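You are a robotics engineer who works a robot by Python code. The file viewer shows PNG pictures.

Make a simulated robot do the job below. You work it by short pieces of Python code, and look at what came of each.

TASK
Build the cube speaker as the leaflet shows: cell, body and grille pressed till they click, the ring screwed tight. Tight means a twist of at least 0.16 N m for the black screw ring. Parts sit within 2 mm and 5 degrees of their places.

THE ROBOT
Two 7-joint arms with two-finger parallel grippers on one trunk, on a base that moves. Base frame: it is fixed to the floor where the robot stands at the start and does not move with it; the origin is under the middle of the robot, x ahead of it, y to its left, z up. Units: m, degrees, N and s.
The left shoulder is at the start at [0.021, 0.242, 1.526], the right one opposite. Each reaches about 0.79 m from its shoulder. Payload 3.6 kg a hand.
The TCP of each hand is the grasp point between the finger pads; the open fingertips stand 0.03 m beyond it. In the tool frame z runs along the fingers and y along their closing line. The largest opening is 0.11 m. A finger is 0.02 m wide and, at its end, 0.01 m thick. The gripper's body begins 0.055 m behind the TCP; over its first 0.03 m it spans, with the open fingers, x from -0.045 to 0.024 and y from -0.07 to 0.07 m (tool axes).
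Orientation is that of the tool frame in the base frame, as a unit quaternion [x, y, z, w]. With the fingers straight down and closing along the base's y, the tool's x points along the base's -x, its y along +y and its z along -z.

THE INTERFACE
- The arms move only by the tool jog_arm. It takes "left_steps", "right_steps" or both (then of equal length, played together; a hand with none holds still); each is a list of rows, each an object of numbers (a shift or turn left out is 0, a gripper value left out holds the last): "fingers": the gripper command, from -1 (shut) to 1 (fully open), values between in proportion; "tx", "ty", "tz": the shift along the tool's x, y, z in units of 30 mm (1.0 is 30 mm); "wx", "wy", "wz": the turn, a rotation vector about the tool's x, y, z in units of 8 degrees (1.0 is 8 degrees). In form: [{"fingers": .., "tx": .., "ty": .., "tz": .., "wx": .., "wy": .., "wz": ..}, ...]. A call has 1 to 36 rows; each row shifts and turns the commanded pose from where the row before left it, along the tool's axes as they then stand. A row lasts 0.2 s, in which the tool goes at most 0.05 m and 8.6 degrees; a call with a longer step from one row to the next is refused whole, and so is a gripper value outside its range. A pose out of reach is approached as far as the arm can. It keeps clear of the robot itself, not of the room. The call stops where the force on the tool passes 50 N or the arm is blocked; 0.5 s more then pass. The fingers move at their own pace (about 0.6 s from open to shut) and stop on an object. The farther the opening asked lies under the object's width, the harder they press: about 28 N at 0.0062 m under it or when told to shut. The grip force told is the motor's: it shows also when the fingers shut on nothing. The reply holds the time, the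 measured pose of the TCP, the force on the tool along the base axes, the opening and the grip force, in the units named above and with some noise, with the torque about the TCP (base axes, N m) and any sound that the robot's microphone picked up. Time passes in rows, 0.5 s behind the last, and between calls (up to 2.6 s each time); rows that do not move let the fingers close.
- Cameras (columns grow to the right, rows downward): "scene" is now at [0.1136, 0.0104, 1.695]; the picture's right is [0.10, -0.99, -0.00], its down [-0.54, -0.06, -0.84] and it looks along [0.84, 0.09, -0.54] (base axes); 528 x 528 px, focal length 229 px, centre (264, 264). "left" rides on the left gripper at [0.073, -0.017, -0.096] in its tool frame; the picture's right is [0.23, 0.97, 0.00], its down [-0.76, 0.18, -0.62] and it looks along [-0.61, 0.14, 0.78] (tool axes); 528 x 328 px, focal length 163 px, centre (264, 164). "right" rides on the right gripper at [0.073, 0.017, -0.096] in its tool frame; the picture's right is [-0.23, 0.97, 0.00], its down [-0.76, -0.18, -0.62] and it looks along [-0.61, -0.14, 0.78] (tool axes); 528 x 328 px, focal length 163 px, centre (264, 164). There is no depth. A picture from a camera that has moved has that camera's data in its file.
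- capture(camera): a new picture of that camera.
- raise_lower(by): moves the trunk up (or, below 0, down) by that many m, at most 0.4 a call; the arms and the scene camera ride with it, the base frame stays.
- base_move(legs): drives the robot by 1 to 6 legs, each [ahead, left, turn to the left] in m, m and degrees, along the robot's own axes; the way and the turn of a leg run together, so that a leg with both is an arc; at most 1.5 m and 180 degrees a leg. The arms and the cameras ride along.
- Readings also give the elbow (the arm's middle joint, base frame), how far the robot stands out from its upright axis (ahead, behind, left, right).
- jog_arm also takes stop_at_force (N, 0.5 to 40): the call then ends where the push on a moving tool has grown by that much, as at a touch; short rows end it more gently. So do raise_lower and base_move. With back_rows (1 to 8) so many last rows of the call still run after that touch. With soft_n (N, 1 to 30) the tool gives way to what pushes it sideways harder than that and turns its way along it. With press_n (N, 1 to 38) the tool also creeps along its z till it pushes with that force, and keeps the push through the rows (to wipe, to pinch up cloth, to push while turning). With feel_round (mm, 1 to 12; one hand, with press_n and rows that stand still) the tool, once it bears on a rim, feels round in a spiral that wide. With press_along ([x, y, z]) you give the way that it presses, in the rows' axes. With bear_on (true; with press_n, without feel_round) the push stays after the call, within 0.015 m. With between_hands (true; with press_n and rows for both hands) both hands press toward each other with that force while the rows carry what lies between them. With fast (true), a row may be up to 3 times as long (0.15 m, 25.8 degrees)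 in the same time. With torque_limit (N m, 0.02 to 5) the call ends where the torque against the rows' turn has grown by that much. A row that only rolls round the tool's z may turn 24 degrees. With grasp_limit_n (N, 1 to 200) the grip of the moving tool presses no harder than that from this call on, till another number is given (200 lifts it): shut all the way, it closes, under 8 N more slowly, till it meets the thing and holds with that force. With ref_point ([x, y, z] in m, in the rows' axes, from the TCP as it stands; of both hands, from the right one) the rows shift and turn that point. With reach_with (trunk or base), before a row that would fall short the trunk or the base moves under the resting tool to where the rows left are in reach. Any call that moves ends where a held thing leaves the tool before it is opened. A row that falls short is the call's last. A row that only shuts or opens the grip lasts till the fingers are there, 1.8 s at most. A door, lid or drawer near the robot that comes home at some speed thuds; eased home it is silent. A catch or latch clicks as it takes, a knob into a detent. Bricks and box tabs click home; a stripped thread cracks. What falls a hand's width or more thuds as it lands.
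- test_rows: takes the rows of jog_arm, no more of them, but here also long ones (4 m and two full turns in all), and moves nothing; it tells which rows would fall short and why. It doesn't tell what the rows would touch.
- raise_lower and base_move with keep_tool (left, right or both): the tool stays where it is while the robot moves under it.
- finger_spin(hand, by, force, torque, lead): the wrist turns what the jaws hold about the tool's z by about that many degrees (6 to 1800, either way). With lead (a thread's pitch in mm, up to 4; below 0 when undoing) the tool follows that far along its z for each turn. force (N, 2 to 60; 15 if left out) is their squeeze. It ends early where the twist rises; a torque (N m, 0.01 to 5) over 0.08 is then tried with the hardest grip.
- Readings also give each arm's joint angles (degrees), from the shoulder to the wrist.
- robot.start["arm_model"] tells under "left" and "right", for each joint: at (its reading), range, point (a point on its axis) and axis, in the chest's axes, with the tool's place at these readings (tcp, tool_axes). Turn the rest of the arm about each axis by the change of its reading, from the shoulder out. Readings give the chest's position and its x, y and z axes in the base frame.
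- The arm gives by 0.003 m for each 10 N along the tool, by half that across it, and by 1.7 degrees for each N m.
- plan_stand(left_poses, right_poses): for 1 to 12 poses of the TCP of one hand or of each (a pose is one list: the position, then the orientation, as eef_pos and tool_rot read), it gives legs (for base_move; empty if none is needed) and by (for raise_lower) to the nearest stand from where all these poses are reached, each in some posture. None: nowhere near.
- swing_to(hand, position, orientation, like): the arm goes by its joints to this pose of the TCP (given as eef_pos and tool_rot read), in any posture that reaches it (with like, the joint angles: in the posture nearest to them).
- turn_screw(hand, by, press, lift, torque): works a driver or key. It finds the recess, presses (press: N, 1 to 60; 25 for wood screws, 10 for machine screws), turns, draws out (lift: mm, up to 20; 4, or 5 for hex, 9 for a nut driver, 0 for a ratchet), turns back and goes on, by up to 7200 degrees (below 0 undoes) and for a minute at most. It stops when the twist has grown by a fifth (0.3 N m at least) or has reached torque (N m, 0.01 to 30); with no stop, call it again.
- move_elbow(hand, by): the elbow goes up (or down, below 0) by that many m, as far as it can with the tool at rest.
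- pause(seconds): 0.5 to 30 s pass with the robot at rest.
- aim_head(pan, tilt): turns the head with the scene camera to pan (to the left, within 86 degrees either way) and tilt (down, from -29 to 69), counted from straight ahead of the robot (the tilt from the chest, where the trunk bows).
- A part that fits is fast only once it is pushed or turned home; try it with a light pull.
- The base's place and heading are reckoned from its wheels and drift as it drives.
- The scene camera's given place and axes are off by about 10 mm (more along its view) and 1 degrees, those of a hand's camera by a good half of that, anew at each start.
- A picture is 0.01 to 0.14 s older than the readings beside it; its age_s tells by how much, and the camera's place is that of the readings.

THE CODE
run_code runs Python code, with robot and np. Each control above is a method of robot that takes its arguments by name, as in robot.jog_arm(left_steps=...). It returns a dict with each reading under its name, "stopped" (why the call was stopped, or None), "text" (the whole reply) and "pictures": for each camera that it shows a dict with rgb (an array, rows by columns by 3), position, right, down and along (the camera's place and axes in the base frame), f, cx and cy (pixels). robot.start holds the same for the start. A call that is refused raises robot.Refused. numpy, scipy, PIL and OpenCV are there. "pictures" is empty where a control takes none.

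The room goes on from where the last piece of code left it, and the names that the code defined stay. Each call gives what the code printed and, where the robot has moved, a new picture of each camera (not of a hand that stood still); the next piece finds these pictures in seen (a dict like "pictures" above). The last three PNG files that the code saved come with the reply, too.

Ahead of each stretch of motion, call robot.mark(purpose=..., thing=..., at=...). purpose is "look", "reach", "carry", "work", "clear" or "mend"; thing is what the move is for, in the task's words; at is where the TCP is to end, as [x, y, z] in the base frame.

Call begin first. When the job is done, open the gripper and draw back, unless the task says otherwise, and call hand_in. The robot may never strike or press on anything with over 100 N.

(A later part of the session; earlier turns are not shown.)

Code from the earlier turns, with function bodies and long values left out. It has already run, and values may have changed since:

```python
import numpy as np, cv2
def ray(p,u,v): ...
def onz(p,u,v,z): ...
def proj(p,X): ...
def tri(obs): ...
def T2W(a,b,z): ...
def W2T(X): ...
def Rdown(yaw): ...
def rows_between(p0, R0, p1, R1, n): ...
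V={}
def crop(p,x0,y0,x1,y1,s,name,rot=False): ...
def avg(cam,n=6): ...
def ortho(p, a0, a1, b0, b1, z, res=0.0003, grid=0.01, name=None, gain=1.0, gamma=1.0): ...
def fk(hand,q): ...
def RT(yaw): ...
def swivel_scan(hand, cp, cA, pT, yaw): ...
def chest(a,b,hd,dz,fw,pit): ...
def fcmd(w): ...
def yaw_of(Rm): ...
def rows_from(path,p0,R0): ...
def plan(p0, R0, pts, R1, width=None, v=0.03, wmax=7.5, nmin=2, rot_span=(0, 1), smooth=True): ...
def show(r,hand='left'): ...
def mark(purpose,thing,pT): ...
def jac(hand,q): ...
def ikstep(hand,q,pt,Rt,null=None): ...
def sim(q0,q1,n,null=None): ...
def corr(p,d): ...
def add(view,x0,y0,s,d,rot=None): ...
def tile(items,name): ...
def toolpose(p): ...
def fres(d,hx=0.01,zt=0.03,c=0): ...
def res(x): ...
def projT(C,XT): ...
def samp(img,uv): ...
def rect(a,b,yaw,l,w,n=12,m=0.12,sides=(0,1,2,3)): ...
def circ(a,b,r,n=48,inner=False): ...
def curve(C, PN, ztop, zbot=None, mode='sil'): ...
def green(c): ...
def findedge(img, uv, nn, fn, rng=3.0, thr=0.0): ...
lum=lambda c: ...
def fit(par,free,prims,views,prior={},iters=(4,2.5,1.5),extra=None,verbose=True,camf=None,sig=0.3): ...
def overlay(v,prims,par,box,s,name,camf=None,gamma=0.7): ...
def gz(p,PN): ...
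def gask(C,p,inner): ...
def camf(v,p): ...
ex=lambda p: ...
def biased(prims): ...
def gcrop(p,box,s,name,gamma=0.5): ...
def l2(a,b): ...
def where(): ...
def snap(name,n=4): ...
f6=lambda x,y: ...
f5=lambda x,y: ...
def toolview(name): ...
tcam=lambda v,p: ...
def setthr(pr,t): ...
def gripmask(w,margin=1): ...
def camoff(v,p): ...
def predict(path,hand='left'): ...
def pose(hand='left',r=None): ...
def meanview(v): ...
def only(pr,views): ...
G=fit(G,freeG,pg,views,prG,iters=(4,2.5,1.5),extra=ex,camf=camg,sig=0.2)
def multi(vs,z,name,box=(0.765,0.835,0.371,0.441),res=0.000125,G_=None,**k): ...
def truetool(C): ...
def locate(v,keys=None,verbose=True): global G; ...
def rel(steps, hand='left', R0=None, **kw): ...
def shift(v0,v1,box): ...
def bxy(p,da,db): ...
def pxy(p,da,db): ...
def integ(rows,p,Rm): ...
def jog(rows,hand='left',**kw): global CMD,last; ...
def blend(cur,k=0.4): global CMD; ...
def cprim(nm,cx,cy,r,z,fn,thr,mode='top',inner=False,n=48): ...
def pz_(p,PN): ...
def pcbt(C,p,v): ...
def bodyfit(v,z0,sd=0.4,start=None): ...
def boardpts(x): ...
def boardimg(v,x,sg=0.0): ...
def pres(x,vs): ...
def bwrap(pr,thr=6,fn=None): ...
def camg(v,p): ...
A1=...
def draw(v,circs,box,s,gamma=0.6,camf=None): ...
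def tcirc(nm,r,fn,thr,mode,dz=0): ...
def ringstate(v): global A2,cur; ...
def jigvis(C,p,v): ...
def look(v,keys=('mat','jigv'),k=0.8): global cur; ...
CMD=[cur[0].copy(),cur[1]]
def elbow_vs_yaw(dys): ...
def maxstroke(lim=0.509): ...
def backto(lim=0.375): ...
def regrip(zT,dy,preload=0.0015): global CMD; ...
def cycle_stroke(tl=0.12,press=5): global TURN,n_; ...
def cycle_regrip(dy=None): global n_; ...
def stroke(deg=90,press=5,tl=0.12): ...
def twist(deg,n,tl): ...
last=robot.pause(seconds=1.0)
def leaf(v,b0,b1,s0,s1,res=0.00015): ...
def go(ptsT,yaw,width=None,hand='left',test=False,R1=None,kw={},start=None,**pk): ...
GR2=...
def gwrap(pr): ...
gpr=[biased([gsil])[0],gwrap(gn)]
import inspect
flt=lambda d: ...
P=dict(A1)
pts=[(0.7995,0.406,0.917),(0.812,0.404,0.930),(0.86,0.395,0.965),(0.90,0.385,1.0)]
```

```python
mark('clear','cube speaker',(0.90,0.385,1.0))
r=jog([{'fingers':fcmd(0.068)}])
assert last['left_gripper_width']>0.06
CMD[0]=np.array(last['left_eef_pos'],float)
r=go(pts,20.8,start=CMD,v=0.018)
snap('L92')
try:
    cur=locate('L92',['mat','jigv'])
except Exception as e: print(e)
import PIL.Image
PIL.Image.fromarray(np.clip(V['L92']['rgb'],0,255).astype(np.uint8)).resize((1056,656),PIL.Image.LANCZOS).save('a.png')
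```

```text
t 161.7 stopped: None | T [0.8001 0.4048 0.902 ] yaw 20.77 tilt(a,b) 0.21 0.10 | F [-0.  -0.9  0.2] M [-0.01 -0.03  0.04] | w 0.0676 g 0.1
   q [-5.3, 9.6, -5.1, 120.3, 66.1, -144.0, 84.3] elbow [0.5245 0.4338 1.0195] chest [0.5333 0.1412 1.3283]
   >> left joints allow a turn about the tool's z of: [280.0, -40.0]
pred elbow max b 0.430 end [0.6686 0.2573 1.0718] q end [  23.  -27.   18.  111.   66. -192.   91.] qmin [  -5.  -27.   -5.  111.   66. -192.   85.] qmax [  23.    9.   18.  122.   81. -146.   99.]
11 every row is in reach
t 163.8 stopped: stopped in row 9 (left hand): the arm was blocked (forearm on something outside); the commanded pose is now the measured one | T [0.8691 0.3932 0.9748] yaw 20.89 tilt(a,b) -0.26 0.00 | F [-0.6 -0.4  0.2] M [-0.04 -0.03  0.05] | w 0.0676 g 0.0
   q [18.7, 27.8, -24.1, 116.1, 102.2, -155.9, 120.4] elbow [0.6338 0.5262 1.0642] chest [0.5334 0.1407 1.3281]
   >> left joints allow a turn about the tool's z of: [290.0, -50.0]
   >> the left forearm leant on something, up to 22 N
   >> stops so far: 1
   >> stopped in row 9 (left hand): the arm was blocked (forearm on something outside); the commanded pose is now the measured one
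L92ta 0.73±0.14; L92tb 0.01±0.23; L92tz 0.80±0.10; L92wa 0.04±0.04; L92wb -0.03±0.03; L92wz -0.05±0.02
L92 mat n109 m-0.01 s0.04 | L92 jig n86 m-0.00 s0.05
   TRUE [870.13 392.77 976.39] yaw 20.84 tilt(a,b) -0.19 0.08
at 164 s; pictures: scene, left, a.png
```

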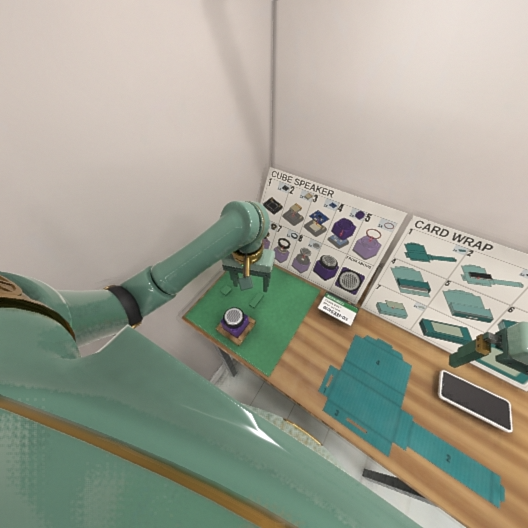

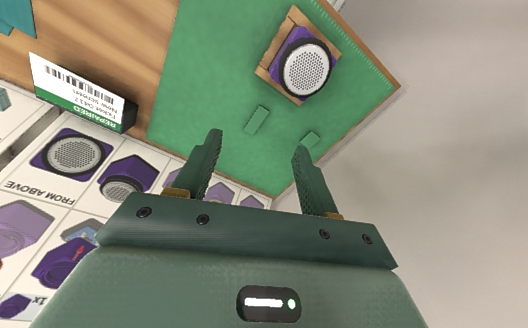

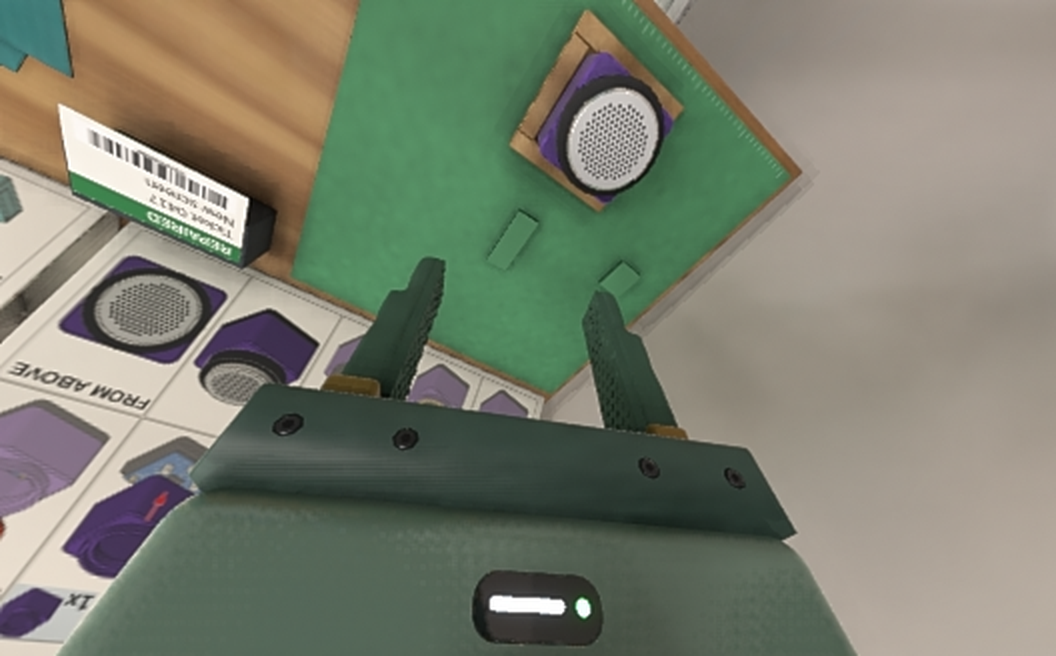

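```python
print(last['text'])
am=robot.start['arm_model']['left']
print(am if len(str(am))<2500 else list(am))
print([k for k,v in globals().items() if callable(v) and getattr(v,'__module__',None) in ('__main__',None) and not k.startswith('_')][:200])
```

```text
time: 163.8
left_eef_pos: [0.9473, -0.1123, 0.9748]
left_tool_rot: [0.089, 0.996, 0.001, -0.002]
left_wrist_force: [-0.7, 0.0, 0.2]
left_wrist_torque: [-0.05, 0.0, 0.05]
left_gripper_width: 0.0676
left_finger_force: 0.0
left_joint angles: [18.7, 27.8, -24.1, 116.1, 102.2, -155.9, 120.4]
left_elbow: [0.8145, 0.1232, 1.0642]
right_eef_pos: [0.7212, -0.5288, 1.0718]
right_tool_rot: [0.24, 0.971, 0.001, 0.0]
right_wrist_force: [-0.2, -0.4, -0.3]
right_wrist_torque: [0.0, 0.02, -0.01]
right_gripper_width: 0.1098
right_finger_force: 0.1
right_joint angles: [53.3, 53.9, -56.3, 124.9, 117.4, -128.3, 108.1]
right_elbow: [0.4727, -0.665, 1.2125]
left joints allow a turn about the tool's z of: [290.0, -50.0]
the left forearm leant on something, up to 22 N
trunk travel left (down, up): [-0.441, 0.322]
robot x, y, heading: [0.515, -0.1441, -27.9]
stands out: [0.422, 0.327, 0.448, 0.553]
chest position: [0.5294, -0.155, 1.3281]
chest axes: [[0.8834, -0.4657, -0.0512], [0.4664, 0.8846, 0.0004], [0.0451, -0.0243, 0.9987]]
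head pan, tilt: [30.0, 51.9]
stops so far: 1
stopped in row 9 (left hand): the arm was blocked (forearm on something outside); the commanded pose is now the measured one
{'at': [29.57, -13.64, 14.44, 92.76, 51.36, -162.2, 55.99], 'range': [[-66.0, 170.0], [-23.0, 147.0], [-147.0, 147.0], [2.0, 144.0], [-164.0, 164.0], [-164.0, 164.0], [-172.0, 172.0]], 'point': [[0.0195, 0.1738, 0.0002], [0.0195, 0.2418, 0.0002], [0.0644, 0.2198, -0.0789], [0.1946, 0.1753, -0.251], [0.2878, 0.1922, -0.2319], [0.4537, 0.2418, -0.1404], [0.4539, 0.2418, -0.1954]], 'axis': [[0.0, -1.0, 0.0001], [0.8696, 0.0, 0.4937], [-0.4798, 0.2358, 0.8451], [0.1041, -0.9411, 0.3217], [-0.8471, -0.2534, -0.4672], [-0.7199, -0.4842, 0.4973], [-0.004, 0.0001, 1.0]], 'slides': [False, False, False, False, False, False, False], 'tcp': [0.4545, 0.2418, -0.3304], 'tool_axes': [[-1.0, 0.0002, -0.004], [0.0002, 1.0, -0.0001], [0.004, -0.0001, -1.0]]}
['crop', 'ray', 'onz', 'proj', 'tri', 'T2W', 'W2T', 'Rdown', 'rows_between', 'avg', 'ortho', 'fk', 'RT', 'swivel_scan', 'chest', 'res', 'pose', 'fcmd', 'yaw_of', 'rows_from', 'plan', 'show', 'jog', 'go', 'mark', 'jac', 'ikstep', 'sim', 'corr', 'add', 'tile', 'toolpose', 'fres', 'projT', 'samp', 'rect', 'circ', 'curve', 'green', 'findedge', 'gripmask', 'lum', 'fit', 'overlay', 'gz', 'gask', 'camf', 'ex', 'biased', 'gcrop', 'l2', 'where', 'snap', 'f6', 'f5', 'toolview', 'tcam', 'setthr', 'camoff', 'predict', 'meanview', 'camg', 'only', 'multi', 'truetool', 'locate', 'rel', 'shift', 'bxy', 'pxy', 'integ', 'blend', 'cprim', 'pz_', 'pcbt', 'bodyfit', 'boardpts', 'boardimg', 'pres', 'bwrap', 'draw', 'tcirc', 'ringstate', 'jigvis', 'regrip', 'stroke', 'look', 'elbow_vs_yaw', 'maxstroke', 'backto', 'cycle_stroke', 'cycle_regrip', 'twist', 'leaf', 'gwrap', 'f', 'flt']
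at 164 s; pictures: none, as the robot has not moved
```

```python
from scipy.spatial.transform import Rotation as Rot
cp=np.array(last['chest position']); ca=np.array(last['chest axes'])
S=cp+np.array([0.0195,0.2418,0.0002])@ca
Wr=np.array(last['left_eef_pos'])+np.array([0,0,0.19])
E=np.array(last['left_elbow'])
ax=(Wr-S)/np.linalg.norm(Wr-S)
print('S',W2T(S),'W',W2T(Wr))
for a in range(-40,81,10):
    e=S+Rot.from_rotvec(ax*np.radians(-a)).apply(E-S)
    print(a,np.round(W2T(e),4))
```

```text
S [0.5389 0.3833 1.3274] W [0.8691 0.3932 1.1648]
-40 [0.6907 0.6188 1.1854]
-30 [0.6738 0.6049 1.1502]
-20 [0.6583 0.5843 1.1176]
-10 [0.6449 0.5578 1.0886]
0 [0.6338 0.5262 1.0642]
10 [0.6254 0.4904 1.045 ]
20 [0.62   0.4515 1.0316]
30 [0.6177 0.4107 1.0245]
40 [0.6186 0.3693 1.0238]
50 [0.6227 0.3284 1.0296]
60 [0.6298 0.2894 1.0417]
70 [0.6398 0.2533 1.0597]
80 [0.6522 0.2214 1.0831]
at 164 s; pictures: none, as the robot has not moved
```

```python
mark('mend','left forearm off the wall',(0.8691,0.3932,0.9748))
r=robot.move_elbow(hand='left',by=-0.025)
print(r['text']); print(W2T(np.array(r['left_elbow'])), W2T(np.array(r['left_eef_pos'])))
last=r
```

```text
time: 164.3
left_eef_pos: [0.9476, -0.112, 0.9747]
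left_tool_rot: [0.089, 0.996, 0.0, -0.002]
left_wrist_force: [0.5, 0.5, 0.9]
left_wrist_torque: [-0.02, -0.01, -0.03]
left_gripper_width: 0.0676
left_finger_force: 0.1
left_joint angles: [18.7, 27.8, -24.1, 116.1, 102.2, -155.9, 120.3]
left_elbow: [0.8145, 0.1232, 1.0642]
left hand out of reach, approached as far as the arm can: row 1
right_eef_pos: [0.7214, -0.5287, 1.0718]
right_tool_rot: [0.24, 0.971, 0.001, 0.0]
right_wrist_force: [0.5, 0.0, -0.2]
right_wrist_torque: [0.03, 0.01, -0.03]
right_gripper_width: 0.1098
right_finger_force: 0.2
right_joint angles: [53.3, 53.9, -56.3, 124.9, 117.4, -128.2, 108.1]
right_elbow: [0.4727, -0.665, 1.2125]
trunk travel left (down, up): [-0.441, 0.322]
robot x, y, heading: [0.515, -0.1441, -27.9]
stands out: [0.422, 0.327, 0.449, 0.552]
chest position: [0.5297, -0.1548, 1.3281]
chest axes: [[0.8834, -0.4658, -0.0513], [0.4664, 0.8846, 0.0002], [0.0453, -0.0241, 0.9987]]
head pan, tilt: [30.0, 51.9]
stops so far: 1
[0.6338 0.5262 1.0642] [0.8693 0.3936 0.9747]
at 164 s; pictures: scene
```

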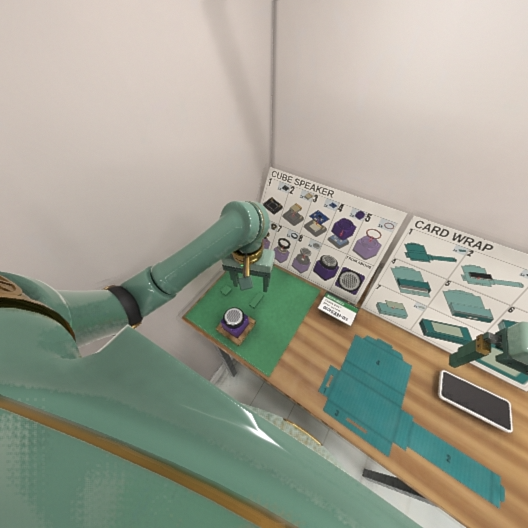

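```python
r=robot.pause(seconds=1.0)
print([l for l in r['text'].split('\n') if any(k in l for k in ('lean','stop','heard','force','elbow'))])
snap('L93'); cur=locate('L93',['mat','jigv'])
gcrop(V['L93'],(245,0,355,110),9,'a.png',0.75)
s=avg('scene')
gcrop(s,(170,230,370,390),5,'b.png',0.85)
print([(p[0],p[2],p[3]) for p in gpr]); print(flt(GR2))
```

```text
['left_wrist_force: [-0.4, 0.1, -0.1]', 'left_mean force: [-0.13, -0.28, -0.18]', 'left_finger_force: 0.2', 'left_elbow: [0.8145, 0.1232, 1.0642]', 'right_wrist_force: [-0.1, 0.8, -0.2]', 'right_mean force: [0.05, 0.29, 0.06]', 'right_finger_force: 0.0', 'right_elbow: [0.4727, -0.665, 1.2125]', 'stops so far: 1']
L93ta 0.73±0.14; L93tb -0.00±0.22; L93tz 0.77±0.10; L93wa 0.07±0.04; L93wb -0.01±0.03; L93wz -0.05±0.02
L93 mat n109 m-0.00 s0.05 | L93 jig n86 m0.00 s0.05
   TRUE [870.14 393.19 976.2 ] yaw 20.84 tilt(a,b) -0.18 0.03
[('grille', 'nr', 15), ('grille', 'nr', 15)]
{'ma': 895.92, 'mb': 405.93, 'my': -0.15, 'ml': 317.49, 'mw': 310.15, 'mz': 802.99, 'pa': 887.01, 'pb': 501.89, 'py': -1.27, 'pl': 47.87, 'pz': 812.0, 'ga': 899.63, 'gb': 415.23, 'gz': 812.45, 'gta': 0.02, 'gtb': -0.03, 'gt': 1.5, 'gro': 22.14, 'gri': 20.22, 'ca': 970.41, 'cb': 462.83, 'cy': -65.96, 'cl': 35.96, 'cw': 25.67, 'cz': 811.55, 'ja': 799.54, 'jb': 406.23, 'jy': -0.17, 'jl': 82.97, 'jz': 819.32, 'ra': 995.82, 'rb': 376.91, 'rr': 22.91, 'rz': 811.23, 'd0': -0.5, 'd1': 0.25, 'd2': 0.14, 'd3': 3.73, 'd4': -5.05, 'd5': -8.81, 'oa': 0.73, 'ob': -1.9, 'oy': 0.11, 'hx': 9.45, 'fc': 1.08, 'b_mat': -0.35, 'b_pcb': 0.28, 'b_g': 0.78, 'b_cell': 0.09, 'b_jig': 0.01, 'b_grille': 0.23, 'da': 798.31, 'db': 306.57, 'dr': 22.47, 'dz': 827.7, 'b_drv': 0.24, 'rr2': 23.95, 'rz2': 810.72}
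at 165 s; pictures: scene, a.png, b.png
```

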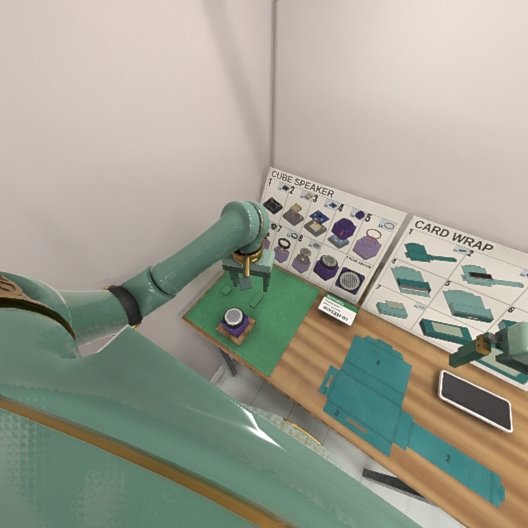

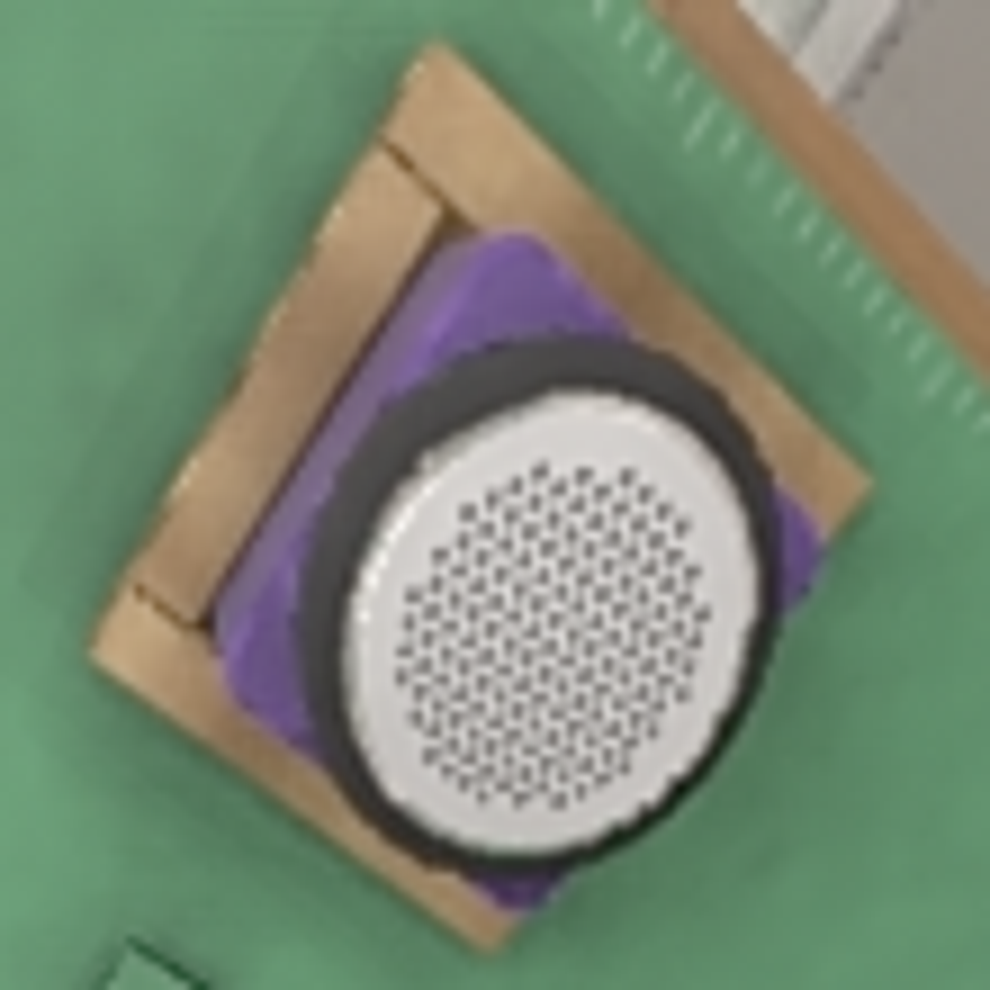

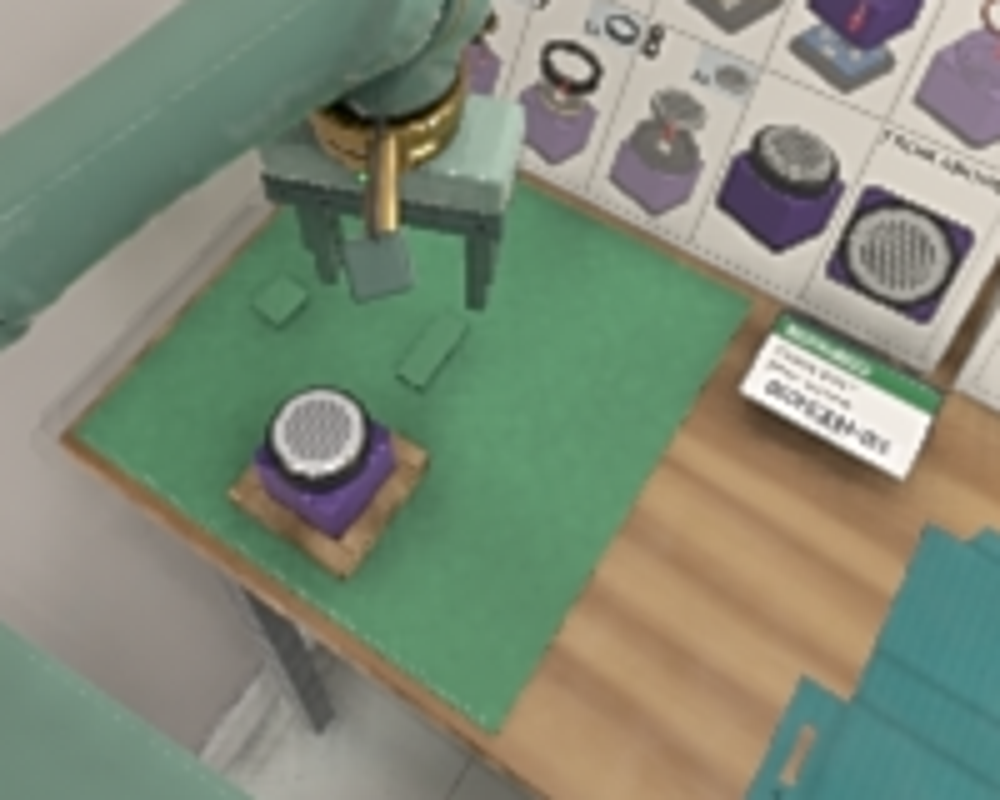

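```python
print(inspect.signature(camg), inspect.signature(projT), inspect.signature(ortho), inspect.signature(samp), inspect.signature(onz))
par=cur[0] if isinstance(cur[0],dict) else [c for c in cur if isinstance(c,dict)][0]
P=dict(A1); P.update(par)
try:
    cam=camg(P,'L93')
except Exception as e:
    cam=camg('L93',P)
print(type(cam), list(cam) if isinstance(cam,dict) else [np.shape(c) for c in cam])
```

```text
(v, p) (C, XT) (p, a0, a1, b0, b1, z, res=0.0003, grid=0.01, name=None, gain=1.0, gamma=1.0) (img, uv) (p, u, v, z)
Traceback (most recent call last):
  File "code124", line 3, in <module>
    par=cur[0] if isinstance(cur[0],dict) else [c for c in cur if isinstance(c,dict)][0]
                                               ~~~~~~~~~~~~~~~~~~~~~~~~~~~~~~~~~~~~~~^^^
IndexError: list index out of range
at 165 s; pictures: none, as the robot has not moved
```

```python
print([type(c) for c in cur])
from scipy.optimize import least_squares
from scipy.ndimage import map_coordinates
Ps=[k for k,v in globals().items() if isinstance(v,dict) and 'L93ta' in v]
print(Ps)
P=dict(A1)
P.update(dict(L93ta=0.73,L93tb=0.0,L93tz=0.77,L93wa=0.07,L93wb=-0.01,L93wz=-0.05))
C=camg('L93',P)
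im=V['L93']['rgb'].astype(float)
th_=np.radians(np.arange(0,360,6))
def edge(c,z,r0,r1,feat):
    out=[]
    for t in th_:
        rs=np.linspace(r0,r1,61)
        X=np.stack([c[0]+rs*np.cos(t),c[1]+rs*np.sin(t),np.full_like(rs,z)],1)
        uv=np.array(projT(C,X))
        if uv.shape[0]==2: uv=uv.T
        val=map_coordinates(feat,[uv[:,1]-0.5,uv[:,0]-0.5],order=1)
        out.append(rs[np.argmax(np.abs(np.gradient(val)))])
    return np.array(out)
X=np.array([[799.5,406.2,877.0]]); print(projT(C,X), projT(C,X/1000))
```

```text
[<class 'numpy.ndarray'>, <class 'scipy.spatial.transform._rotation.Rotation'>]
['G']
[[  401.1125 -1465.9441]] [[305.9461  71.5119]]
at 165 s; pictures: none, as the robot has not moved
```

```python
C=camg('L93',G)
def edge(c,z,r0,r1,feat,sign):
    pts_=[]
    for t in th_:
        rs=np.linspace(r0,r1,81)
        X=np.stack([c[0]+rs*np.cos(t),c[1]+rs*np.sin(t),np.full_like(rs,z)],1)/1000
        uv=np.array(projT(C,X))
        val=samp(feat,uv)
        val=np.array(val).reshape(len(rs),-1).mean(1)
        g=np.convolve(np.gradient(val)*sign,np.hanning(11),'same')
        rr=rs[np.argmax(g)]
        pts_.append((c[0]+rr*np.cos(t),c[1]+rr*np.sin(t)))
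    return np.array(pts_)
def cfit(p):
    s=least_squares(lambda x:np.hypot(p[:,0]-x[0],p[:,1]-x[1])-x[2],[799.5,406.2,24],loss='soft_l1',f_scale=0.3)
    return np.round(s.x,2), round(float(np.std(s.fun)),2)
print('grille',cfit(edge((799.5,406.2),875.0,20,27,im,-1)))
print('ring',cfit(edge((799.5,406.2),871.5,26,33,im.max(2,keepdims=True).repeat(3,2),1)))
```

```text
grille (array([799.56, 406.57,  24.34]), 0.39)
ring (array([799.66, 405.69,  29.62]), 0.68)
at 165 s; pictures: none, as the robot has not moved
```

Request:
hand_in()

```text
Handed in.
```

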